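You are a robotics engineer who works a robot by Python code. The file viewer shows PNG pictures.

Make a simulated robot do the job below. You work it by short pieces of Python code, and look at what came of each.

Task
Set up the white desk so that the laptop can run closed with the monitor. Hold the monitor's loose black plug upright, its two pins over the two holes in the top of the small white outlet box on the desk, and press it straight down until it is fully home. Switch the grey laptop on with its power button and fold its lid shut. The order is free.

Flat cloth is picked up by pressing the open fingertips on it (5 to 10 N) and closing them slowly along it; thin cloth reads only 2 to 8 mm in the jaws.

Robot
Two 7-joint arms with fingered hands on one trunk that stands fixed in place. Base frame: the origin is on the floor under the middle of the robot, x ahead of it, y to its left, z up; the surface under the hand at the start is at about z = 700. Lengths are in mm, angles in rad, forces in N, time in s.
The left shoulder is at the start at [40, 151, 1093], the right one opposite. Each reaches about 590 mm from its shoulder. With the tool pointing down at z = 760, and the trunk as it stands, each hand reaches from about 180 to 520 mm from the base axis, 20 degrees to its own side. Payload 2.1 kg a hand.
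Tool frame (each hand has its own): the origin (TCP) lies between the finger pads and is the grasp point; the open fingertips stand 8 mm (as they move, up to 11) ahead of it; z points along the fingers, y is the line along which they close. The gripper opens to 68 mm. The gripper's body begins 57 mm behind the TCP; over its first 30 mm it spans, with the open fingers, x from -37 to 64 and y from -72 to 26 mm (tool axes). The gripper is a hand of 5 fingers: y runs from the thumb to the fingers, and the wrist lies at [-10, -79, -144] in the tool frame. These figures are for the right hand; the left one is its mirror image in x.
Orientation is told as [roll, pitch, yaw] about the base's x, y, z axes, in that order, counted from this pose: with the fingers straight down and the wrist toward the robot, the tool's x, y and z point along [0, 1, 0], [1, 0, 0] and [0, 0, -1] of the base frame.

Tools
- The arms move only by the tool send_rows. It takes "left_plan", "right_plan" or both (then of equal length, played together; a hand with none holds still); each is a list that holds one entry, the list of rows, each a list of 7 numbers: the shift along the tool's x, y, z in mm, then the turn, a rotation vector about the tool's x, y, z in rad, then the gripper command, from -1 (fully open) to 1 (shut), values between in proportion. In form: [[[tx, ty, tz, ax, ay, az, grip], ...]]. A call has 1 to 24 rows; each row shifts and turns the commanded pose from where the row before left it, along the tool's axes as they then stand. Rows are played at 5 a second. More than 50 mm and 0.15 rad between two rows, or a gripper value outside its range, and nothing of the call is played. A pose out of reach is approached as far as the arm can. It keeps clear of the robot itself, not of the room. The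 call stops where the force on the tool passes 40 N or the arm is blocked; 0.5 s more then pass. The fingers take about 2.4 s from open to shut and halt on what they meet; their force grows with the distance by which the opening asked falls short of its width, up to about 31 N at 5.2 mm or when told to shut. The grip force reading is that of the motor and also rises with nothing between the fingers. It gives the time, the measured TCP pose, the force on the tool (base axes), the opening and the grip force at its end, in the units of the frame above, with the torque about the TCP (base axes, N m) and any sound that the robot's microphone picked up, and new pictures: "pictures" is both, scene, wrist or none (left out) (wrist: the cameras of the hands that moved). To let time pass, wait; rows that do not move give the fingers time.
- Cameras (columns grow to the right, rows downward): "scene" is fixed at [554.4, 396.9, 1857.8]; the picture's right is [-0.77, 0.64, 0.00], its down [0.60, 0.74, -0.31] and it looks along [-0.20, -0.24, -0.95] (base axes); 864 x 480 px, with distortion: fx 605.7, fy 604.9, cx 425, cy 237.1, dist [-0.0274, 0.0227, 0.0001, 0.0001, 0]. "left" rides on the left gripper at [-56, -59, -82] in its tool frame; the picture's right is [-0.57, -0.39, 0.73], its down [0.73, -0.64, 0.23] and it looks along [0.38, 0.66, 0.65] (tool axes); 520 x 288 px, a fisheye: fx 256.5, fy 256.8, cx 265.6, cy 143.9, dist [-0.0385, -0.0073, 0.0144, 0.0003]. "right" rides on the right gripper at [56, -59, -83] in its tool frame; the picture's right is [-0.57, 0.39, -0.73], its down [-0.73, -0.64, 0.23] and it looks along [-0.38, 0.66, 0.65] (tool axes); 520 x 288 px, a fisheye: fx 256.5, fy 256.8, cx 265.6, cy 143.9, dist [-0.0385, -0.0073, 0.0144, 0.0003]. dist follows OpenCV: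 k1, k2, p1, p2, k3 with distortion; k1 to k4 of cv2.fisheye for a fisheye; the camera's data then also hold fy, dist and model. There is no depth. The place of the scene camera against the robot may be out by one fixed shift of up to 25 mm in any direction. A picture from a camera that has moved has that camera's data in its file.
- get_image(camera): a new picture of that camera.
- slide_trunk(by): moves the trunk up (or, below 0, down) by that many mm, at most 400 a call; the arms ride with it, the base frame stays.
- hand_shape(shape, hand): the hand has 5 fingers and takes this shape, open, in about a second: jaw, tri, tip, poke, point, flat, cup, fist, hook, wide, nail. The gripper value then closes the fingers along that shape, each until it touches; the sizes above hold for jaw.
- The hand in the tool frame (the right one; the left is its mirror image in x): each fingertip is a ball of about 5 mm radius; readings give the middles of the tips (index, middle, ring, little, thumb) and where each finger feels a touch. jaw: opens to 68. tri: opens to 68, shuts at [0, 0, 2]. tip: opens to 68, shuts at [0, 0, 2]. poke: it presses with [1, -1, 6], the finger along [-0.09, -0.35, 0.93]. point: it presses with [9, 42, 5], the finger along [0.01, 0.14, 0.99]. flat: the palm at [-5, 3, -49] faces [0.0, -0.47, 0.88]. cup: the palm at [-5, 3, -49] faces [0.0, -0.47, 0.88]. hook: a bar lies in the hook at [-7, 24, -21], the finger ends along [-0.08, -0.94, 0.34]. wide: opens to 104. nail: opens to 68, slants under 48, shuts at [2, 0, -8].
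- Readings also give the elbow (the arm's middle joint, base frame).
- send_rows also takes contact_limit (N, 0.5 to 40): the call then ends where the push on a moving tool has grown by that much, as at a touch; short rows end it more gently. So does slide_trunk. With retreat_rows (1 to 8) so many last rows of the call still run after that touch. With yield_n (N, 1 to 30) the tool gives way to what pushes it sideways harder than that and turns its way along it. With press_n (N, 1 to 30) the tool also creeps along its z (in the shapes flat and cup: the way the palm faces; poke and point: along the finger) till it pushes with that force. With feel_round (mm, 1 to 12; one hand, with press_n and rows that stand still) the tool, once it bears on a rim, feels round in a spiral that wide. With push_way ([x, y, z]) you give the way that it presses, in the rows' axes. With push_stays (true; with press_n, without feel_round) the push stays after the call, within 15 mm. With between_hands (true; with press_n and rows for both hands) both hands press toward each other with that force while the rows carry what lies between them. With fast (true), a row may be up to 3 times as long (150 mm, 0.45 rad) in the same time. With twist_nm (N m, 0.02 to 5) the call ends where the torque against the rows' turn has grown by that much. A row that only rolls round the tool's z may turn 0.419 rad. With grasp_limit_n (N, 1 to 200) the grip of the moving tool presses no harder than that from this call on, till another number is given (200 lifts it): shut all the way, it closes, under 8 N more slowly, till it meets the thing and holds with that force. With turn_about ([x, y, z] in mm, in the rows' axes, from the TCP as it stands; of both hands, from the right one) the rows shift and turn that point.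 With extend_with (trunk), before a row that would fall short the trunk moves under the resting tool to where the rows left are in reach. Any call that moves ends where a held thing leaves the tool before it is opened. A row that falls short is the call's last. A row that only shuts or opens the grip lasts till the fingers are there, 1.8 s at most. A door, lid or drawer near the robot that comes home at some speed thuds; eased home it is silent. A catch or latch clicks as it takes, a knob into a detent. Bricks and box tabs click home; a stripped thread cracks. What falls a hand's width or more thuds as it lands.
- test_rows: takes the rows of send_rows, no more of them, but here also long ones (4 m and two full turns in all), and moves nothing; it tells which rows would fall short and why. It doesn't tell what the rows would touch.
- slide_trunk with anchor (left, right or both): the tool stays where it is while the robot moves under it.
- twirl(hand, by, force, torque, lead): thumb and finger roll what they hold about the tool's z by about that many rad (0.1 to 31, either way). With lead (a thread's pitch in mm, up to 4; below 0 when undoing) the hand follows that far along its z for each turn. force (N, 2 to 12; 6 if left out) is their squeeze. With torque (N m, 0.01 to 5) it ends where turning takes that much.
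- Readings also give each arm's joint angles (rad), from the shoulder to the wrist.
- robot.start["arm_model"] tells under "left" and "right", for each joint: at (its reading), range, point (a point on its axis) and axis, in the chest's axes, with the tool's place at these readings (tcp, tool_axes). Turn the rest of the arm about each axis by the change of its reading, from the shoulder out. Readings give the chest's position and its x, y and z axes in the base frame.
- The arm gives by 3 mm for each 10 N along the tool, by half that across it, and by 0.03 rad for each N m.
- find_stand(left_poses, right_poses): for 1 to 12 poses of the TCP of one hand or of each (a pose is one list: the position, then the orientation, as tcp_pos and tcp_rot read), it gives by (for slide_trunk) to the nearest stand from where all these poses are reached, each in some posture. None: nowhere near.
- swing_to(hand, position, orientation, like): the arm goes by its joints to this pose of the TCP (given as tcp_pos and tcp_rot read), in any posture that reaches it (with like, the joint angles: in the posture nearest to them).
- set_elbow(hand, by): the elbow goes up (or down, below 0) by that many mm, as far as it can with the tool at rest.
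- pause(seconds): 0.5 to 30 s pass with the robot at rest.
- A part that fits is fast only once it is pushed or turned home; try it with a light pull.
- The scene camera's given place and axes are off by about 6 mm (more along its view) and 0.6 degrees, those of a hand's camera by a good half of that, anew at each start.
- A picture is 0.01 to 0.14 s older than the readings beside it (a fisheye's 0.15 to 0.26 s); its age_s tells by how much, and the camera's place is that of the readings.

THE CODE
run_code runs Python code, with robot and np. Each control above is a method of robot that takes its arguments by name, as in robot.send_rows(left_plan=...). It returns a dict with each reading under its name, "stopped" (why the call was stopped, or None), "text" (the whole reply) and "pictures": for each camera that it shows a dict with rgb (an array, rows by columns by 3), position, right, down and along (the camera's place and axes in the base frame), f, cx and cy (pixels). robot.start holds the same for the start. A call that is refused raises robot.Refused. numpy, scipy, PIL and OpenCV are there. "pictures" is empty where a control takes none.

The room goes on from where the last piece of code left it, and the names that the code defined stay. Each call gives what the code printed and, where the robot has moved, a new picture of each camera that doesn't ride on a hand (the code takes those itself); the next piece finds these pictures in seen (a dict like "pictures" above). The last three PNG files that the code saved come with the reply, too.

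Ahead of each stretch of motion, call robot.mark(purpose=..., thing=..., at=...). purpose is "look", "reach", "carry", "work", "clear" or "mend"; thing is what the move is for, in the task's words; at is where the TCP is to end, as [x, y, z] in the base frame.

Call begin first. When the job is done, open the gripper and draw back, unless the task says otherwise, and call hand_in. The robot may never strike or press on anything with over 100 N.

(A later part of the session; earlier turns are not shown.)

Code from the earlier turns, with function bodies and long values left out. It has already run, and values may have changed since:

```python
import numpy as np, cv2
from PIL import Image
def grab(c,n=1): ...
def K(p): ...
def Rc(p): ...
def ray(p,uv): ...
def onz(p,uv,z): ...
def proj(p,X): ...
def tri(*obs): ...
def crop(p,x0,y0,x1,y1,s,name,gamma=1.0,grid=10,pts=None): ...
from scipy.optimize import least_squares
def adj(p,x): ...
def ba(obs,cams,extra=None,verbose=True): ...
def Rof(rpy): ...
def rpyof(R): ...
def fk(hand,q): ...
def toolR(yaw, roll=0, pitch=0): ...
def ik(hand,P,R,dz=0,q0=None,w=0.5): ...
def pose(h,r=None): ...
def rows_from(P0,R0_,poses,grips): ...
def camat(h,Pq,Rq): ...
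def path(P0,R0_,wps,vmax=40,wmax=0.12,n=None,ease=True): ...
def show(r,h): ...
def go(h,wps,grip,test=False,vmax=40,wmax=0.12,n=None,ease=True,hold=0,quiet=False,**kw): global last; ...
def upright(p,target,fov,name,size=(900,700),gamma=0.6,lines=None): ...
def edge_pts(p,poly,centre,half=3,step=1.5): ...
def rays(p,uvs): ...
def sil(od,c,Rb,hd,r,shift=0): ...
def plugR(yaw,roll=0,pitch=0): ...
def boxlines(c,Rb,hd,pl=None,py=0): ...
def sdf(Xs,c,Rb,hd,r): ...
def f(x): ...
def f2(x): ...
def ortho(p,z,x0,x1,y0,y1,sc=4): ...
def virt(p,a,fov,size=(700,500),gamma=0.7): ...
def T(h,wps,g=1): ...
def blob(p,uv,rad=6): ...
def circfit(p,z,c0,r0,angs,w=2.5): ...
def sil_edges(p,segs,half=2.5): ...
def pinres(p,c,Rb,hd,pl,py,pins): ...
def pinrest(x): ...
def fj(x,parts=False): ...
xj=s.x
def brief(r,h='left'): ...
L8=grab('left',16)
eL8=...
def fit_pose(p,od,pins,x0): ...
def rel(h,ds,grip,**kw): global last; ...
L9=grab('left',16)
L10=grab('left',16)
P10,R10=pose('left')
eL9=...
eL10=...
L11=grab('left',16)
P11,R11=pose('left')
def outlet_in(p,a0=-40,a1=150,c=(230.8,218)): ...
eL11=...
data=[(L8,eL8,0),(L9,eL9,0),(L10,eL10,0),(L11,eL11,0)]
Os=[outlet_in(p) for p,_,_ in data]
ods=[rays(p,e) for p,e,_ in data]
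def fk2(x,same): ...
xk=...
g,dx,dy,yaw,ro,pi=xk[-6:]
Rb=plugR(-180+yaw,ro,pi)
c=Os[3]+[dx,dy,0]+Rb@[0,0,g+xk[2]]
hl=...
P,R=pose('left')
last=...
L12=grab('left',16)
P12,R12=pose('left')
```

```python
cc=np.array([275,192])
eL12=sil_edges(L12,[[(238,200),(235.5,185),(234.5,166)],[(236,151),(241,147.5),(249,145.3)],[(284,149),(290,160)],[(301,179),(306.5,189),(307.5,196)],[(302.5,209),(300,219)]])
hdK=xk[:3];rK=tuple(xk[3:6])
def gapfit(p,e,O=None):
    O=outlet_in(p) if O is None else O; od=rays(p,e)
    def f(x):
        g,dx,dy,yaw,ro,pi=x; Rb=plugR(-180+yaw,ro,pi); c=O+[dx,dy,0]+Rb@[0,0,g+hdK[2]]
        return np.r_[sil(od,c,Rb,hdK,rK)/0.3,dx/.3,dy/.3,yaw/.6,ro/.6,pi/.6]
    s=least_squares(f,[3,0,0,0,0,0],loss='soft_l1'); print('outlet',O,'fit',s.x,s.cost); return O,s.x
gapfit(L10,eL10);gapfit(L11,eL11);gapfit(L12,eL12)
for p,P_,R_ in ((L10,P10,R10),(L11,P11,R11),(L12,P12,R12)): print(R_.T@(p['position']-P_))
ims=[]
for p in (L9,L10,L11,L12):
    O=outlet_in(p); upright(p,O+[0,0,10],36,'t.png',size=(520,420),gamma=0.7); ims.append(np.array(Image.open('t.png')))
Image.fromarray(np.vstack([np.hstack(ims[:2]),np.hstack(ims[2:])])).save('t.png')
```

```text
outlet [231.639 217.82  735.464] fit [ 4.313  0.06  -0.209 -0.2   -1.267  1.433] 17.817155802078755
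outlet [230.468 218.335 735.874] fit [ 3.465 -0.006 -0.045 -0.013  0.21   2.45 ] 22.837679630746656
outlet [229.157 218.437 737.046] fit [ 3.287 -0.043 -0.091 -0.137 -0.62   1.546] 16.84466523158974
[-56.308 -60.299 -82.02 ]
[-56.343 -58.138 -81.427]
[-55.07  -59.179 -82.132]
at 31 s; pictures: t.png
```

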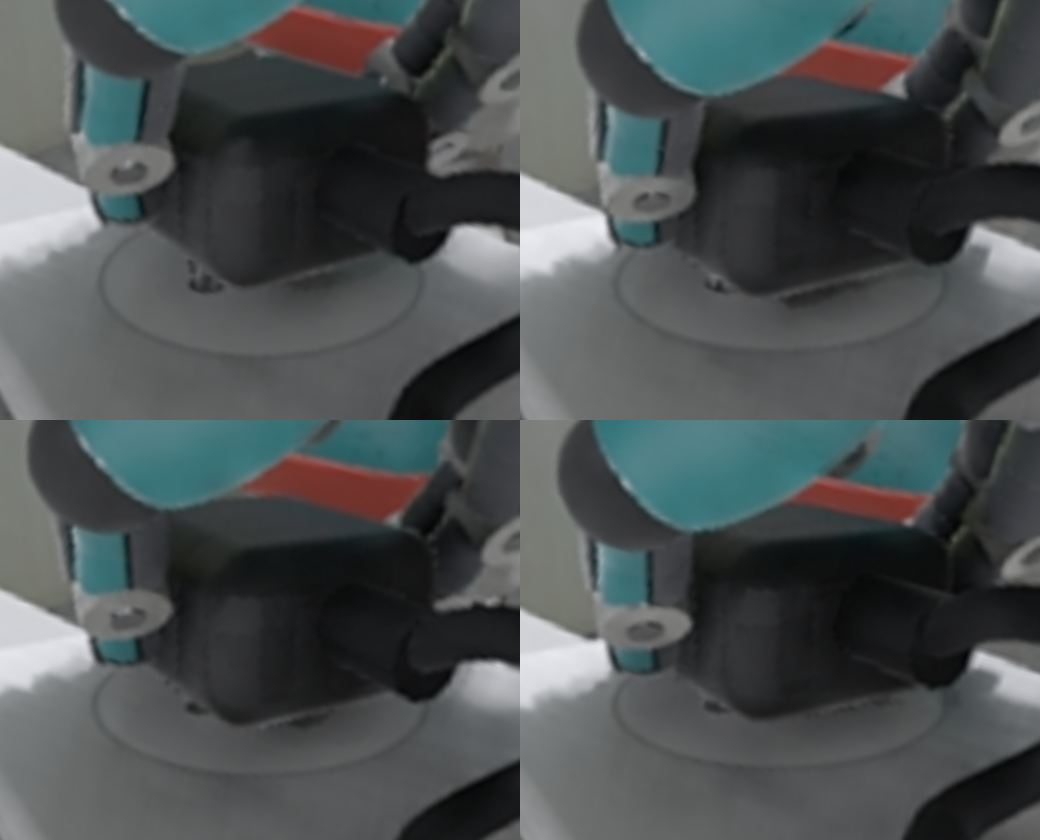

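```python
Oc=np.array([230.3,218.2,737.])
CP=np.array(last['chest position']); CA=np.array(last['chest axes']).T
for yaw in (-180,-165,-150,-130,-110,-90):
    Rt=toolR(yaw,0); Pt=Oc+[0,0,36]-3*Rt[:,1]
    q,e,el,wr=ik('left',Pt,Rt,0,np.array(last['left_joint angles']))
    print(yaw,T('left',[(P12+[0,0,30],R12),(Pt+[0,0,12],Rt),(Pt-[0,0,12],Rt)]),q,el.round(),wr.round())
print(robot.test_rows(left_plan=[[[0,0,0,0,0,0,1]]])['text']); print(P12+np.array(last['left_fingertips'])@R12.T)
```

```text
-180 every row is in reach [ 1.52   1.198 -1.426  2.077  1.985 -1.949 -2.171] [164. 347. 924.] [312. 208. 917.]
-165 every row is in reach [ 1.502  1.264 -1.406  2.045  2.043 -1.855 -2.029] [151. 353. 926.] [312. 230. 917.]
-150 every row is in reach [ 1.476  1.341 -1.384  2.035  2.09  -1.746 -1.887] [135. 359. 928.] [306. 251. 917.]
-130 every row is in reach [ 1.431  1.462 -1.355  2.06   2.136 -1.573 -1.696] [110. 367. 934.] [291. 275. 917.]
-110 every row is in reach [ 1.379  1.597 -1.334  2.123  2.159 -1.367 -1.498] [ 82. 371. 942.] [268. 292. 917.]
-90 every row is in reach [ 1.323  1.741 -1.324  2.22   2.148 -1.132 -1.276] [ 54. 372. 955.] [240. 300. 917.]
every row is in reach
left fingertips at the last pose, as now bent (base frame): [[211.0, 220.0, 737.0], [210.0, 212.0, 742.0], [235.0, 231.0, 784.0], [235.0, 226.0, 792.0], [250.0, 215.0, 743.0]]
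[[209.462 221.436 745.585]
 [208.582 214.095 751.345]
 [234.311 232.151 791.882]
 [235.346 228.924 799.894]
 [248.273 216.78  751.219]]
at 31 s; pictures: scene
```

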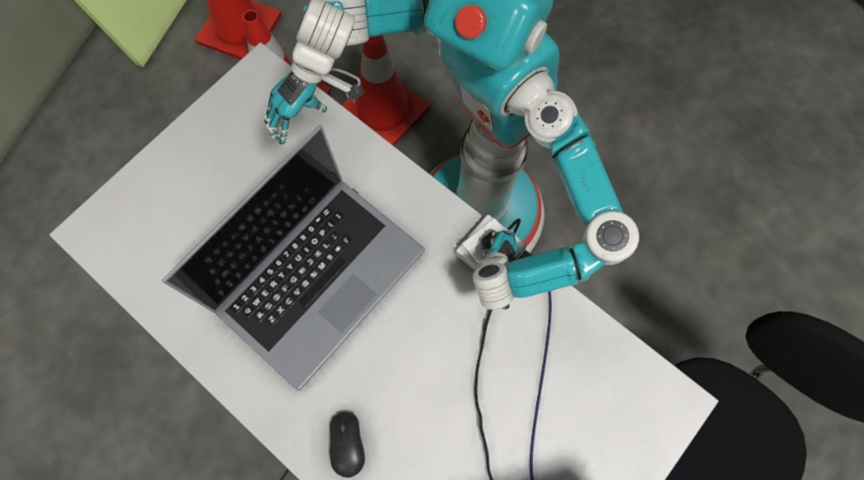

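```python
def cmd_pose(h):
    # commanded pose, from test_rows' fingertips
    P,R=pose(h); t=robot.test_rows(**{h+'_plan':[[[0,0,0,0,0,0,0]]]})['text']
    ft=np.array(eval(t.split('(base frame): ')[1].split('\n')[0]))
    return (ft-np.array(last[h+'_fingertips'])@R.T).mean(0),R
Pc,Rcm=cmd_pose('left'); print(Pc)
Rt=toolR(-165,0); Pt=Oc+[0,0,44]-3*Rt[:,1]
robot.mark(purpose='reach',thing="top of the monitor's black plug",at=[float(v) for v in Pt])
Pu=np.array([231.8,219.5,751.5])
ps=[((Pc+Pu)/2,Rcm),(Pu,Rcm),(Pu,Rcm)]; gs=[1,1,-0.45]
up=path(Pu,Rcm,[(Pu+[0,0,24],toolR(-177,27)),(Pt+[0,0,2],toolR(-171,14)),(Pt,Rt)],vmax=12,wmax=0.11)
ps+=up; gs+=[-0.45 if p[0][2]<777 else 0.85 for p in up]
ps+=[ps[-1]]; gs+=[0.85]
rows=rows_from(Pc,Rcm,ps,gs); print(len(rows),gs)
t=robot.test_rows(left_plan=[rows])['text']; print(t)
if t.startswith('every'):
    last=robot.send_rows(left_plan=[rows]); show(last,'left')
    L13=grab('left',16); P13,R13=pose('left'); S13=grab('scene',8)
    tips=P13+np.array(last['left_fingertips'])@R13.T
    crop(L13,220,80,420,260,5,'a.png',0.6,pts=proj(L13,tips))
    V13=upright(L13,[231,218,755],50,'c.png',gamma=0.7)
```

```text
[231.905 219.523 739.515]
13 [1, 1, -0.45, -0.45, -0.45, -0.45, 0.85, 0.85, 0.85, 0.85, 0.85, 0.85, 0.85]
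every row is in reach
left fingertips at the last pose, as now bent (base frame): [[212.0, 216.0, 779.0], [214.0, 206.0, 779.0], [240.0, 204.0, 824.0], [242.0, 196.0, 828.0], [252.0, 218.0, 781.0]]
t 34.6 stopped None
left_tcp_pos: [232.6, 218.3, 780.8]
left_tcp_rot: [-0.003, 0.008, -2.886]
left_force: [0.6, 1.0, 0.2]
left_ft_torque: [-0.02, -0.01, -0.01]
left_finger_gap: 4.4
left_gripper_force: 0.0
left_shape: tri
left_fingertips: [[-5.7, 7.7, 3.1], [6.0, 7.2, 2.5], [15.1, -5.6, -36.0], [24.2, -4.6, -41.2], [-0.7, -7.7, 1.5]]
left_joint angles: [1.485, 1.271, -1.333, 2.07, 2.063, -1.895, -1.995]
left_elbow: [145.4, 351.6, 927.3]
left joints allow a turn about the tool's z of: [1.396, -2.094]
trunk travel left (down, up): [-184.0, 719.0]
chest position: [44.3, 1.4, 944.7]
chest axes: [[0.983, -0.0002, -0.1837], [0.0, 1.0, -0.0014], [0.1837, 0.0013, 0.983]]
at 35 s; pictures: scene, a.png, c.png
```

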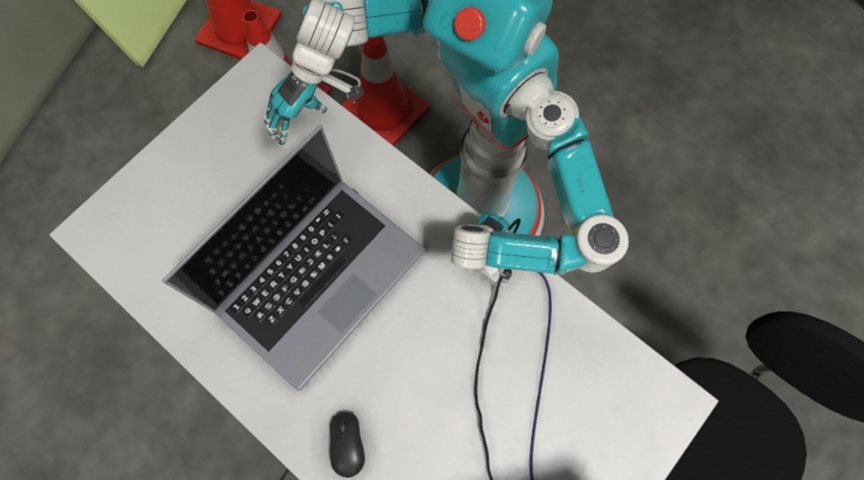

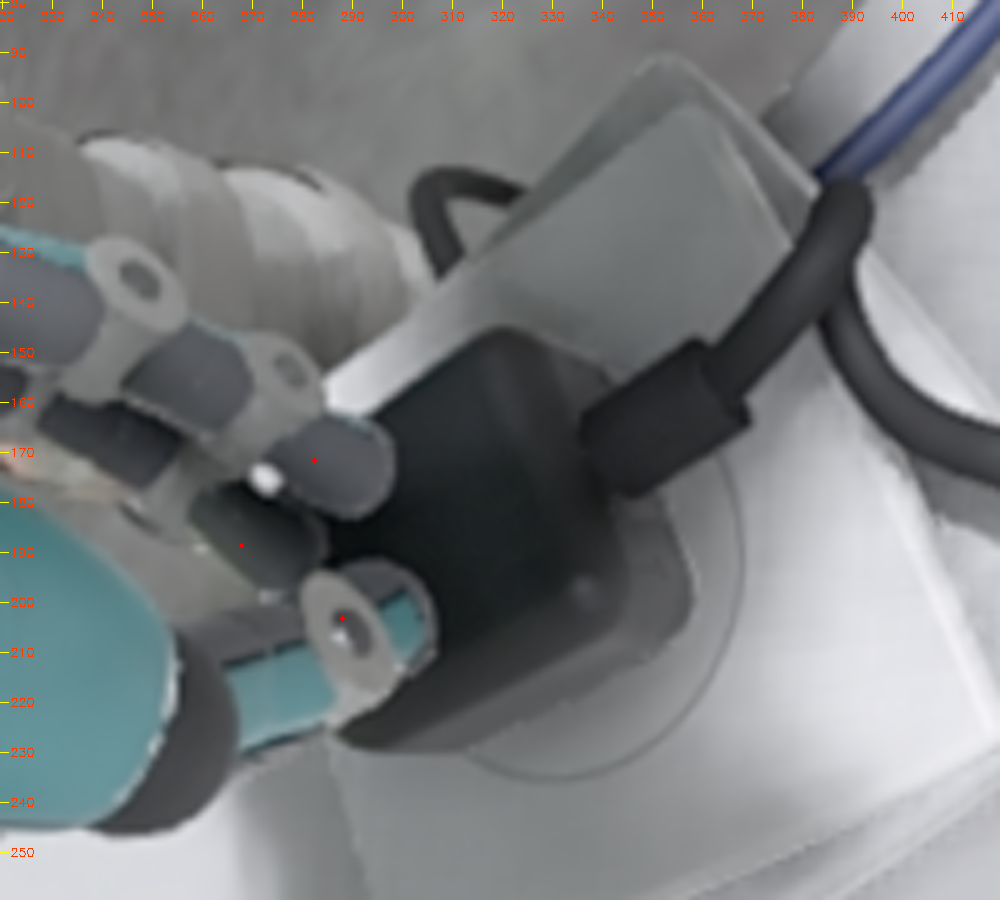

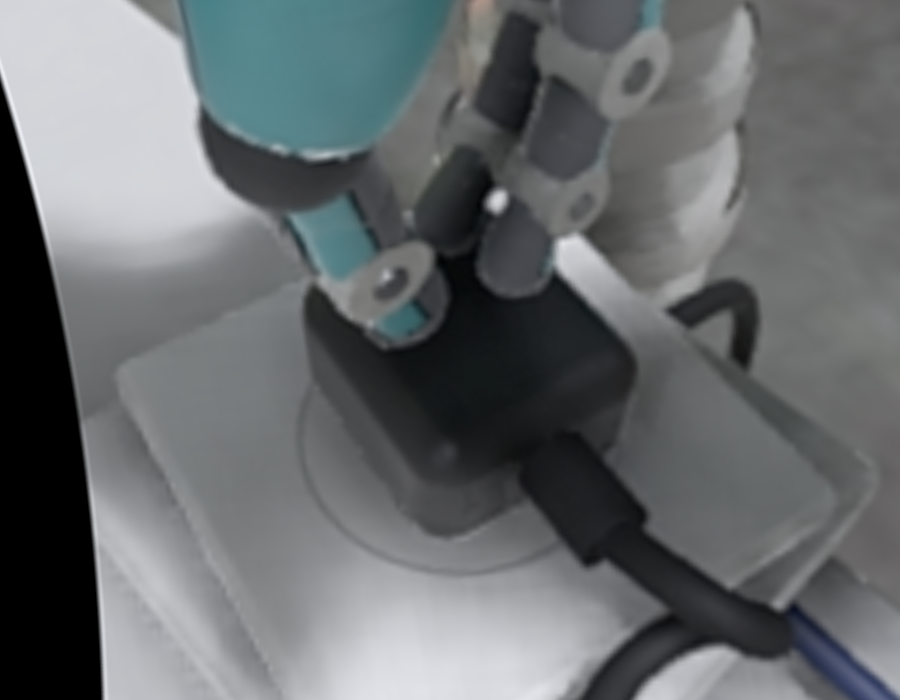

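```python
def model_edges(p,O,x,keep,half=3):
    g,dx,dy,yaw,ro,pi=x; Rb=plugR(-180+yaw,ro,pi); c=O+[dx,dy,0]+Rb@[0,0,g+hdK[2]]
    from scipy.spatial import ConvexHull
    rng=np.random.default_rng(0); n=rng.normal(size=(6000,3)); n/=np.linalg.norm(n,axis=1)[:,None]
    pts=c+(np.sign(n)*(hdK-6.1)+6.1*n)@Rb.T; uv=proj(p,pts); h=uv[ConvexHull(uv).vertices]; h=np.vstack([h,h[:1]])
    s=np.r_[0,np.cumsum(np.linalg.norm(np.diff(h,axis=0),axis=1))]; t=np.arange(0,s[-1],2.)
    return np.c_[np.interp(t,s,h[:,0]),np.interp(t,s,h[:,1])]
O13=outlet_in(L13,-10,95); print(O13)
cc=np.array([320,190])
eL13=sil_edges(L13,[[(296,161),(314,146.5),(320,144.7),(326,146),(340,153)],[(354,182),(358,196),(357.5,203),(352,209),(346,212)],[(308,229.5),(293,229.5),(288,227)]])
O13,g13=gapfit(L13,eL13,O13); print(tips-O13)
crop(L13,260,120,400,250,7,'a.png',0.6,pts=model_edges(L13,O13,g13,None))
```

```text
[230.838 220.192 738.667]
outlet [230.838 220.192 738.667] fit [ 3.79  -0.164  0.383 -0.178  0.365  0.795] 15.536145020211912
[[ -7.107   1.691  38.989]
 [ -3.669  -9.505  39.558]
 [ 10.747 -15.263  78.132]
 [ 12.044 -24.346  83.296]
 [  9.045   0.739  40.697]]
at 35 s; pictures: a.png
```

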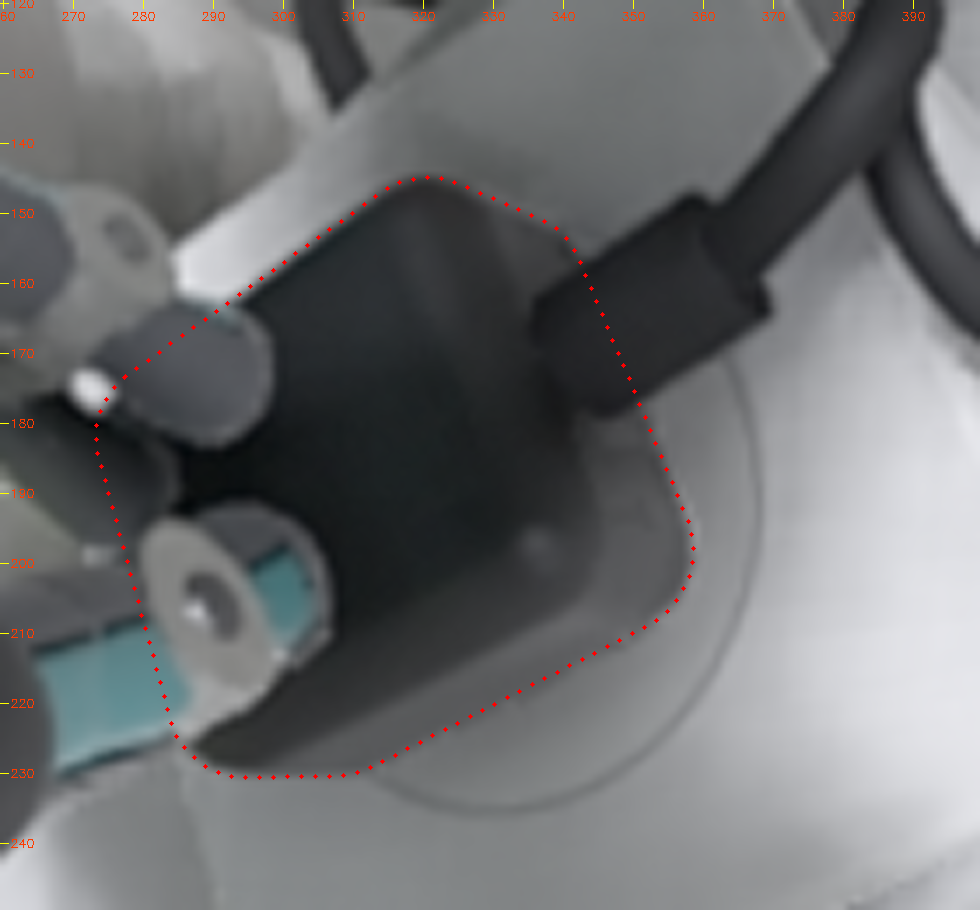

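```python
robot.mark(purpose='work',thing="monitor's black plug",at=[233.,220.,770.])
r=rel('left',[[0.5,1.2,-2],[0.3,0.8,-1]]+[[0,0,0]]*12,0.85,press_n=30)
L14=grab('left',16); P14,R14=pose('left')
O14=outlet_in(L14,-10,95,c=(229,218)); print(O14)
crop(L14,250,120,390,250,7,'a.png',0.6,pts=model_edges(L14,O14,g13,None))
crop(L14,250,120,390,250,7,'b.png',0.6,pts=model_edges(L14,O14,np.r_[0,g13[1:]],None))
```

```text
t 37.9 None 
  tcp_pos: [233.1, 219.2, 770.9] 
  tcp_rot: [-0.005, 0.005, -2.889] 
  force: [-4.0, 0.0, 29.9] 
  mean force: [-3.13, -0.03, 28.5] 
  ft_torque: [0.02, 0.12, -0.01] 
  gripper_force: 0.1 
  fingertips: [[-4.6, 4.6, 1.9], [5.5, 8.2, 1.9], [16.4, -5.1, -37.1], [24.2, -4.6, -41.2], [0.1, -6.2, 1.4]] 
  touch: [[-5.0, 6.0, 6.8], [7.9, 6.4, 7.1], None, None, [-2.6, -8.0, 6.7]]
["left joints allow a turn about the tool's z of: [1.396, -2.094]", 'heard: snap']
[228.104 214.308 738.674]
at 38 s; pictures: scene, a.png, b.png
```

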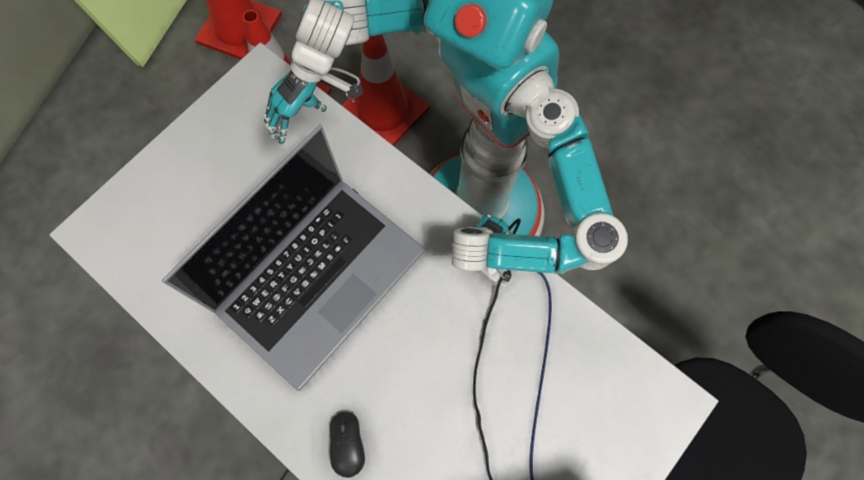

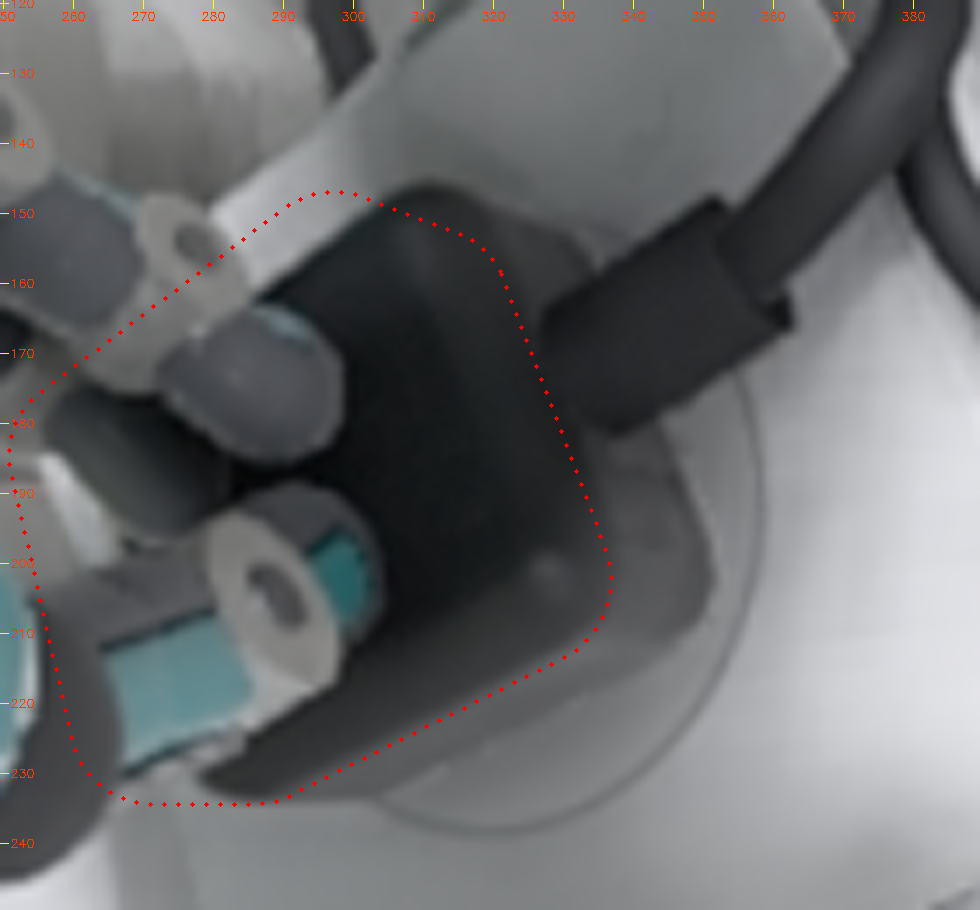

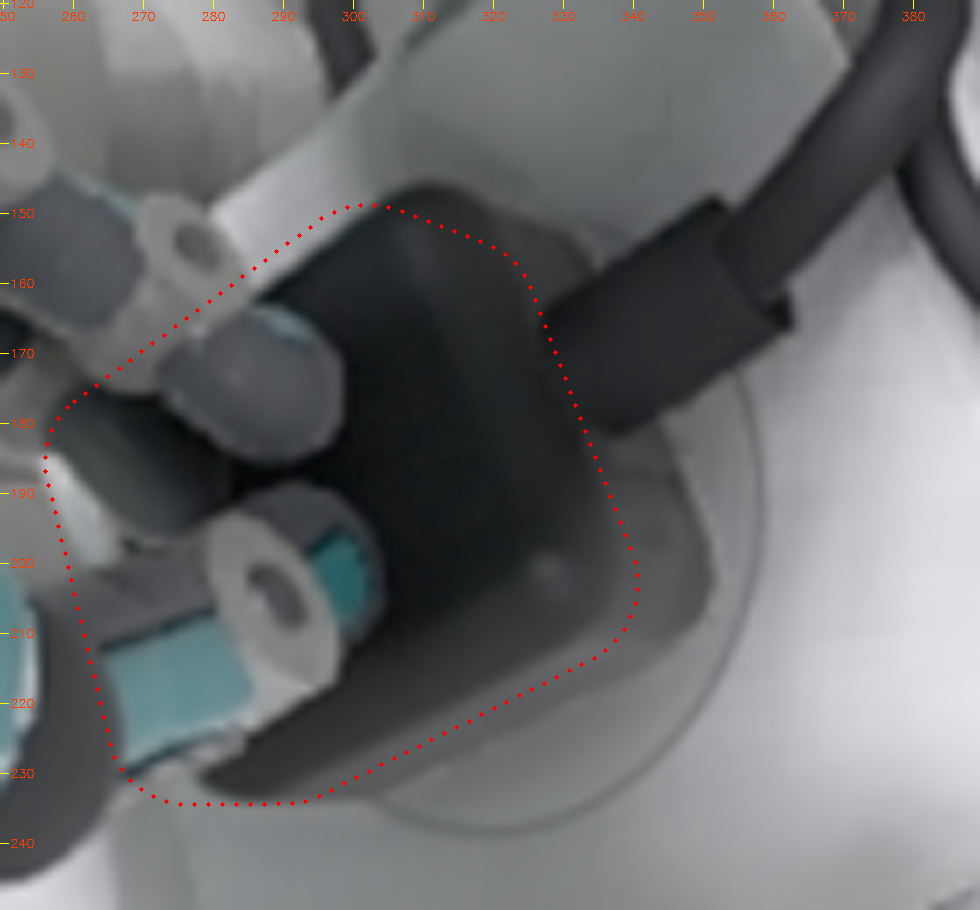

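```python
def outlet_from(p,poly,z=738.6):
    g=p['avg'].mean(2); Q=np.array([onz(p,uv,z)[:2] for uv in poly])
    c=least_squares(lambda x:np.linalg.norm(Q-x,axis=1)-24.7,[231,220]).x
    a=np.unwrap(np.arctan2(*(Q-c).T[::-1]))
    cf,e=circfit(p,z,c,24.7,np.linspace(a.min(),a.max(),50),1.0)
    o=np.array(p['position']); print(c,cf,e); return o+(np.array([cf[0],cf[1],z])-o)*24.7/cf[2]
O14=outlet_from(L14,[(355.6,175),(358.7,192),(350,223),(320,238.3),(305,235)])
O13=outlet_from(L13,[(364.5,174),(368.5,192),(358,223),(330,235.4),(315,232)])
cc=np.array([312,192])
eL14=sil_edges(L14,[[(287,160.5),(304,148),(311,145.7),(317,147),(330,153)],[(345.5,183),(351,200),(350.5,207),(345,213),(338,216.5)],[(300,233.5),(284,233.5),(279,231)]])
gapfit(L13,eL13,O13); O14,g14=gapfit(L14,eL14,O14)
crop(L14,250,120,390,250,7,'a.png',0.6,pts=model_edges(L14,O14,g14,None))
R1c=grab('right',12); crop(R1c,0,0,520,288,2,'b.png',0.8,grid=20)
```

```text
[229.77  220.832] [229.7   220.613  24.31 ] 0.04260009304844026
[231.318 220.51 ] [231.093 220.404  24.374] 0.04852274876534857
outlet [230.485 219.506 736.914] fit [ 5.468  0.057  0.943 -0.14   0.586  0.427] 17.338525877157792
outlet [228.969 219.523 736.748] fit [ 2.364  0.977  1.288 -0.182  0.175 -0.209] 22.604293222887595
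at 38 s; pictures: a.png, b.png
```

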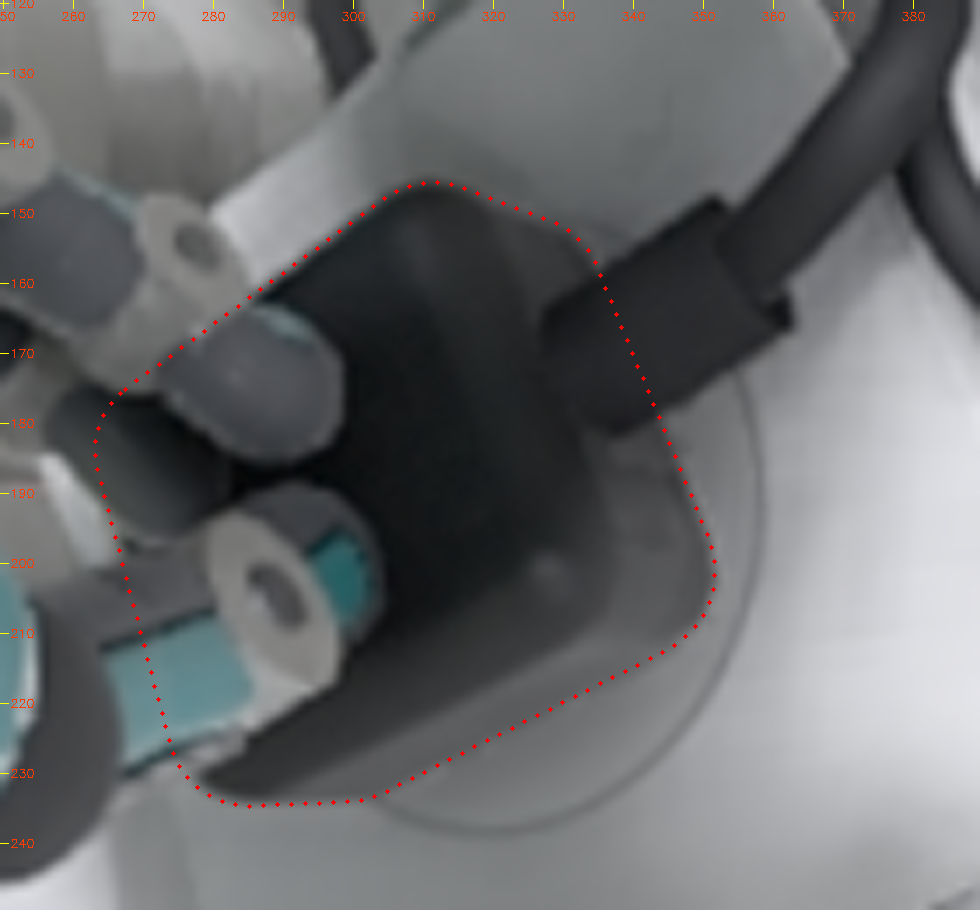

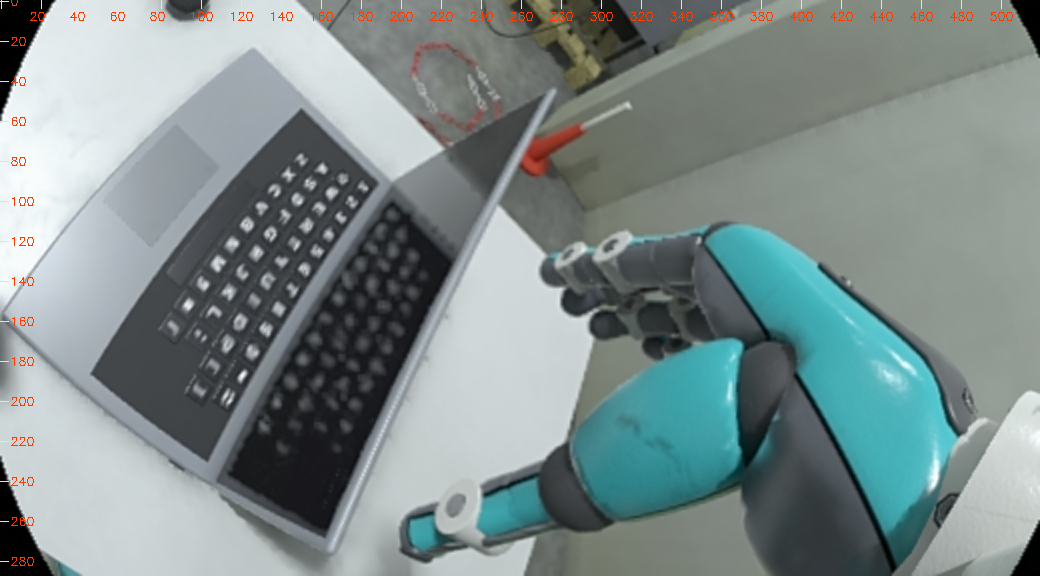

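```python
robot.mark(purpose='reach',thing="laptop's power button",at=[305.,-70.,715.])
last=robot.hand_shape(shape='point',hand='right'); show(last,'both')
R2c=grab('right',12); S15=grab('scene',8)
crop(R2c,0,0,520,288,2,'a.png',0.8,grid=20)
crop(R2c,60,200,180,288,9,'b.png',0.8)
crop(S15,240,40,360,160,7,'c.png',0.8)
for Pq,Rq in (([260,380,850],toolR(-90,0)),([250,370,840],toolR(-70,0)),([250,370,830],toolR(-80,20))):
    c=camat('left',np.array(Pq),Rq); print(c['position'],proj(c,[[230,219,750],[333,135,713],[684,196,713],[367,-83,713],[371,-95,935]]).round(),T('left',[(P14+[0,10,40],R14),(np.array(Pq),Rq)]))
```

```text
t 39.5 stopped None
left_tcp_pos: [233.2, 219.0, 771.2]
left_tcp_rot: [-0.003, 0.009, -2.889]
left_force: [-3.8, 0.9, 31.5]
left_ft_torque: [-0.01, 0.02, -0.06]
left_finger_gap: 8.5
left_gripper_force: 0.0
left_shape: tri
left_fingertips: [[-6.0, 7.8, 2.0], [5.9, 7.3, 1.6], [16.4, -5.1, -37.1], [24.2, -4.6, -41.2], [-0.6, -8.6, 2.0]]
left_touch: [[-5.3, 8.7, 7.7], [7.4, 5.9, 6.9], -, -, [-3.0, -10.3, 6.6]]
left_joint angles: [1.45, 1.265, -1.344, 2.042, 2.025, -1.878, -2.035]
left_elbow: [147.4, 349.9, 923.0]
right_tcp_pos: [411.7, -49.0, 1057.8]
right_tcp_rot: [0.0, 0.001, -0.001]
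right_force: [-0.2, -0.2, -0.1]
right_ft_torque: [-0.01, -0.03, -0.01]
right_finger_gap: 0.0
right_gripper_force: 0.1
right_shape: point
right_fingertips: [[9.1, 43.2, -0.1], [-5.8, -4.9, -35.9], [-16.5, -7.2, -36.8], [-25.4, -6.6, -40.2], [11.6, 21.8, -17.8]]
right_joint angles: [2.189, 0.152, -0.88, 1.066, 1.026, -2.012, 0.716]
right_elbow: [253.7, -163.9, 1048.2]
trunk travel left (down, up): [-184.0, 719.0]
chest position: [41.1, -0.5, 946.0]
chest axes: [[0.9836, 0.0001, -0.1802], [0.0, 1.0, 0.0007], [0.1802, -0.0007, 0.9836]]
[205.443 437.411 932.785] [[297.  72.]
 [247. 112.]
 [171. 259.]
 [207.  71.]
 [117.  36.]] every row is in reach
[179.097 405.289 922.785] [[327.  48.]
 [269.  68.]
 [168. 192.]
 [240.  12.]
 [149. -35.]] every row is in reach
[161.658 412.72  889.133] [[302.  29.]
 [268.  69.]
 [223. 217.]
 [228.  26.]
 [125.  18.]] every row is in reach
at 40 s; pictures: scene, a.png, b.png, c.png
```

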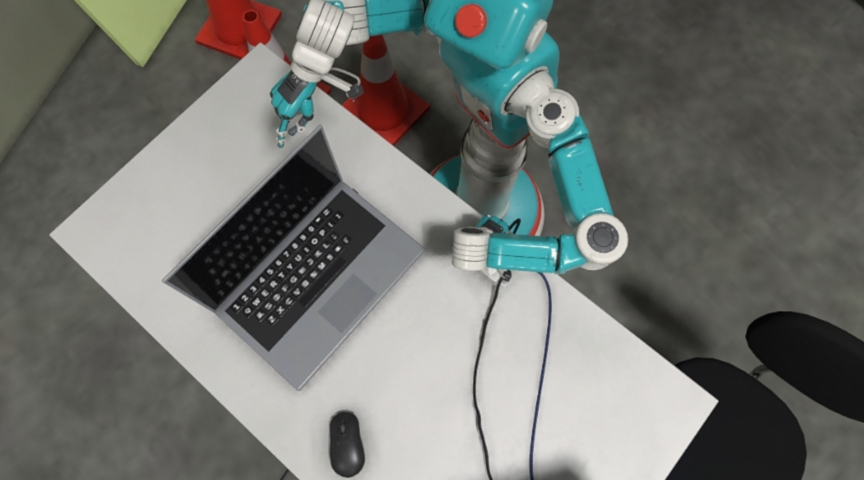

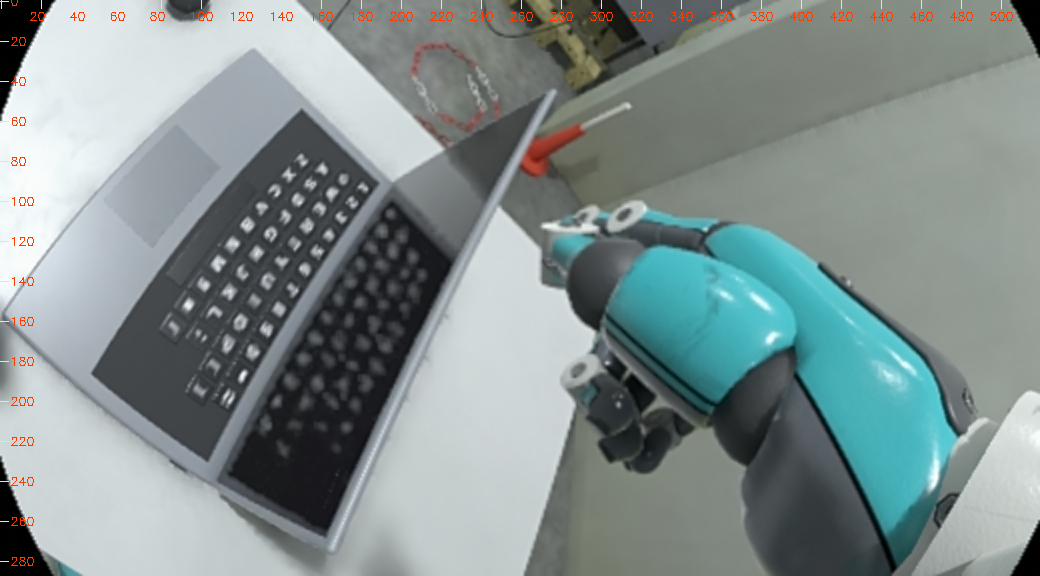

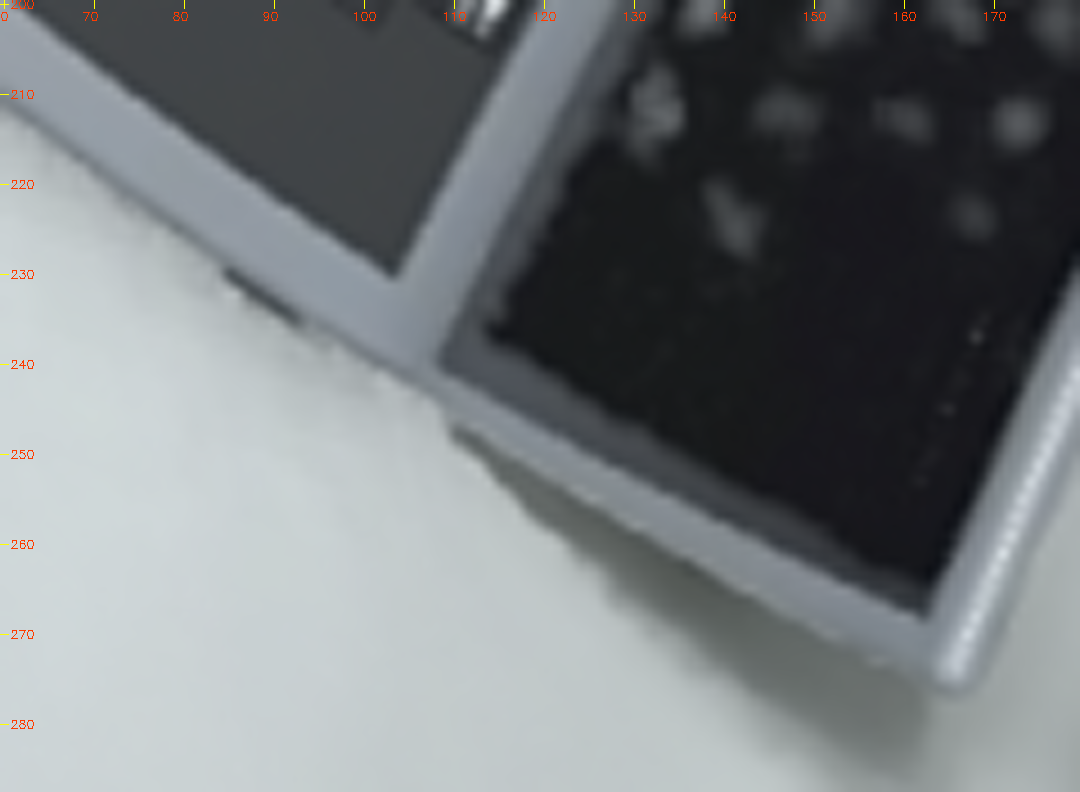

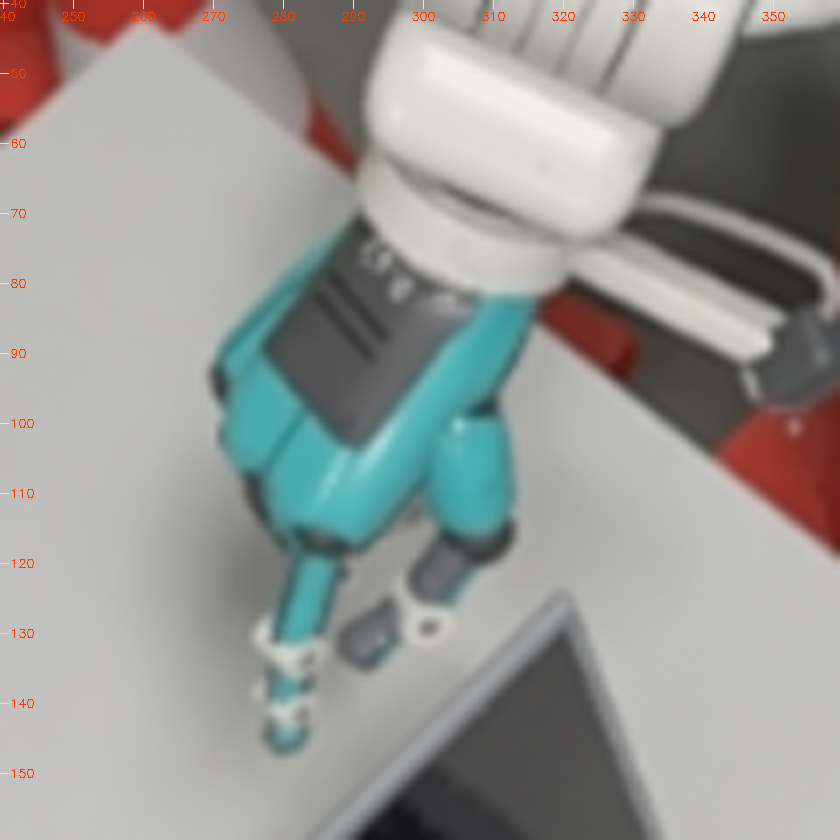

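```python
CP=np.array([44.5,1.5,944.7]); CA=np.array([[0.983, -0.0002, -0.1837], [0.0, 1.0, -0.0014], [0.1837, 0.0013, 0.983]]).T
ul=np.array([np.cos(np.radians(9.9)),np.sin(np.radians(9.9)),0]); nl=np.array([-ul[1],ul[0],0]); ez=np.array([0,0,1.])
tipT=np.array([9.1,42.8,0]); btn=np.array([361.5,-52,707.])
def tp(tip,R): return (np.array(tip)-R@tipT,R)
Pr,Rr=pose('right')
for yaw,pitch in ((10,-10),(15,-10),(10,-5),(20,-15)):
    Rp=toolR(yaw,0,pitch)
    w=[(np.array([355,-15,930]),toolR(yaw*.7,0,pitch*.3)),(np.array([320,-35,800]),toolR(yaw,0,pitch*.8)),tp(btn-18*ul+28*ez,Rp)]
    ps=path(Pr,Rr,w,vmax=35)+[tp(btn-12*ul-6*ez,Rp),tp(btn+3*ul,Rp)]
    print(yaw,pitch,len(ps),robot.test_rows(right_plan=[rows_from(Pr,Rr,ps,-1)])['text'])
    q=np.array(last['right_joint angles'])
    for i,(Pq,Rq) in enumerate(ps):
        q,e,el,wr=ik('right',Pq,Rq,0,q)
        if i%3==0 and pitch==-10 and yaw==10: print(Pq.round(),q,round(e,1),el.round(),wr.round())
```

```text
10 -10 15 right hand would fall short: row 12 (row 12: joint 4 at its end (1 is at the shoulder); short by 24.0 mm and 0.017 rad; another posture of the arm reaches the last pose; with extend_with the robot looks for a place from which the rows are in reach)
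right fingertips at the last pose, as now bent (base frame): [[364.0, -51.0, 708.0], [314.0, -75.0, 735.0], [313.0, -85.0, 736.0], [314.0, -94.0, 738.0], [340.0, -52.0, 722.0]]
[ 407.  -44. 1049.] [ 2.17   0.212 -0.931  1.202  1.112 -2.007  0.806] 0.0 [ 257. -175. 1044.] [ 327.  -55. 1192.]
[370. -19. 970.] [ 1.922  0.328 -0.966  1.794  1.162 -1.999  1.154] 0.0 [ 272. -200.  992.] [ 287.  -36. 1111.]
[340. -19. 879.] [ 1.649  0.462 -1.086  2.25   0.994 -1.923  1.363] 0.0 [ 270. -226.  932.] [ 251.  -42. 1015.]
[317. -39. 786.] [ 1.371  0.668 -1.357  2.513  0.562 -1.758  1.443] 0.1 [ 239. -265.  877.] [221. -66. 917.]
[304. -71. 728.] [ 1.869  0.694 -2.263  2.513  0.283 -1.384  1.977] 6.5 [ 245. -274.  947.] [210. -97. 853.]
15 -10 15 right hand would fall short: row 11, 12 (row 11: joint 4 at its end (1 is at the shoulder); short by 11.0 mm and 0.0 rad; another posture of the arm reaches the last pose; with extend_with the robot looks for a place from which the rows are in reach)
right fingertips at the last pose, as now bent (base frame): [[364.0, -51.0, 708.0], [316.0, -79.0, 735.0], [316.0, -89.0, 736.0], [318.0, -98.0, 739.0], [340.0, -54.0, 722.0]]
10 -5 15 every row is in reach
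right fingertips at the last pose, as now bent (base frame): [[364.0, -50.0, 708.0], [316.0, -74.0, 739.0], [316.0, -84.0, 740.0], [317.0, -93.0, 743.0], [341.0, -51.0, 724.0]]
20 -15 15 right hand would fall short: row 10, 11, 12, 13 (row 10: joint 4 at its end (1 is at the shoulder); short by 20.0 mm and 0.017 rad; another posture of the arm reaches the last pose; with extend_with the robot looks for a place from which the rows are in reach)
right fingertips at the last pose, as now bent (base frame): [[364.0, -51.0, 708.0], [317.0, -84.0, 730.0], [318.0, -94.0, 731.0], [320.0, -103.0, 734.0], [339.0, -56.0, 720.0]]
at 40 s; pictures: scene
```

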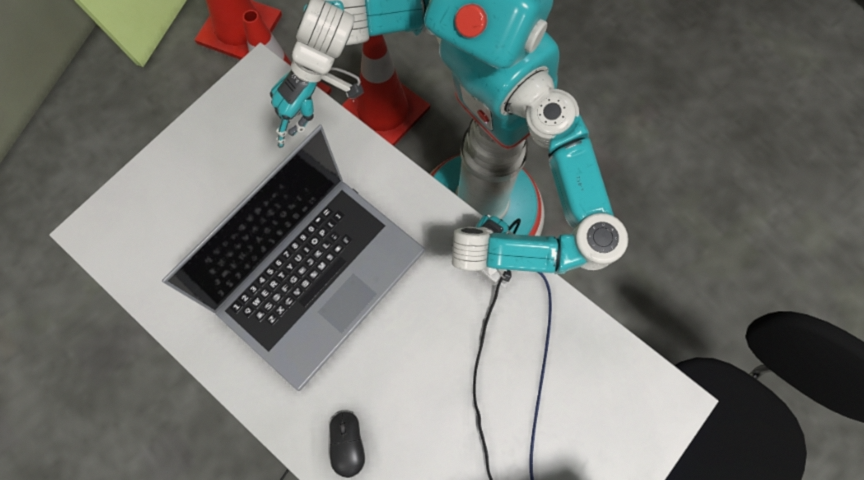

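```python
Rp=toolR(10,0,-4)
hov=tp(btn-17*ul+22*ez,Rp)
wr_=[(np.array([355,-15,930]),toolR(7,0,-1)),(np.array([323,-35,800]),toolR(10,0,-3)),hov]
psr=path(Pr,Rr,wr_,vmax=35,n=14)
for extra in ([tp(btn-24*ul+2*ez,Rp)],[tp(btn-17*ul-8*nl+10*ez,Rp)]):
    print(robot.test_rows(right_plan=[rows_from(Pr,Rr,psr+extra,-1)])['text'].split('\n')[0])
Pc,Rcm=cmd_pose('left'); print(Pc)
restL=(np.array([250,375,840.]),toolR(-85,8))
psl=path(Pc,Rcm,[(np.array([233,222,797.]),toolR(-162,0)),restL],vmax=20,n=14)
rl=rows_from(Pc,Rcm,psl,[0.85 if p[0][2]<790 else -1 for p in psl]); rr=rows_from(Pr,Rr,psr,-1)
print(max(np.linalg.norm(r_[3:6]) for r_ in rl),max(np.linalg.norm(r_[:3]) for r_ in rr))
t=robot.test_rows(left_plan=[rl],right_plan=[rr])['text']; print(t)
if t.startswith('every'):
    robot.mark(purpose='reach',thing="laptop's power button",at=[float(v) for v in hov[0]])
    last=robot.send_rows(left_plan=[rl],right_plan=[rr]); show(last,'both')
    R3c=grab('right',16); Pr3,Rr3=pose('right'); L15=grab('left',16); S16=grab('scene',8)
    crop(R3c,0,0,520,288,2,'a.png',0.8,grid=20)
    VR3=upright(R3c,btn+[0,0,8],45,'b.png',gamma=0.8)
    crop(L15,0,0,520,288,2,'c.png',0.8,grid=20)
```

```text
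every row is in reach
every row is in reach
[234.302 221.042 760.879]
0.12950086613297362 30.834290469728558
every row is in reach
left fingertips at the last pose, as now bent (base frame): [[244.0, 367.0, 837.0], [255.0, 369.0, 839.0], [259.0, 381.0, 879.0], [266.0, 382.0, 884.0], [248.0, 383.0, 838.0]]
right fingertips at the last pose, as now bent (base frame): [[344.0, -54.0, 729.0], [297.0, -78.0, 762.0], [297.0, -88.0, 763.0], [298.0, -97.0, 766.0], [322.0, -55.0, 746.0]]
t 42.9 stopped None
left_tcp_pos: [248.7, 374.7, 839.7]
left_tcp_rot: [0.14, 0.0, -1.474]
left_force: [0.1, -0.1, -0.1]
left_ft_torque: [0.02, 0.01, 0.02]
left_finger_gap: 65.6
left_gripper_force: 0.0
left_shape: tri
left_fingertips: [[-6.0, 36.7, 2.0], [6.1, 37.5, 2.5], [16.4, -5.1, -37.1], [24.2, -4.6, -41.2], [0.0, -38.6, 1.2]]
left_joint angles: [1.524, 1.766, -1.208, 1.461, 2.264, -1.693, -1.726]
left_elbow: [43.9, 370.3, 955.2]
right_tcp_pos: [304.7, -69.4, 726.6]
right_tcp_rot: [-0.001, -0.062, 0.178]
right_force: [0.2, -0.3, 0.9]
right_ft_torque: [0.01, 0.02, -0.04]
right_finger_gap: 63.6
right_gripper_force: 0.1
right_shape: point
right_fingertips: [[9.3, 41.0, 0.4], [-5.7, -5.3, -37.5], [-15.6, -6.1, -41.7], [-24.2, -6.9, -43.4], [12.6, 21.0, -17.8]]
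right_joint angles: [1.457, 0.843, -1.74, 2.492, 0.431, -1.473, 1.566]
right_elbow: [216.3, -297.2, 889.3]
left joints allow a turn about the tool's z of: [0.524, -1.571]
right joints allow a turn about the tool's z of: [1.396, -1.047]
trunk travel left (down, up): [-184.0, 719.0]
chest position: [43.1, 1.5, 945.9]
chest axes: [[0.9833, -0.0003, -0.1821], [0.0, 1.0, -0.0013], [0.1821, 0.0013, 0.9833]]
at 43 s; pictures: scene, a.png, b.png, c.png
```

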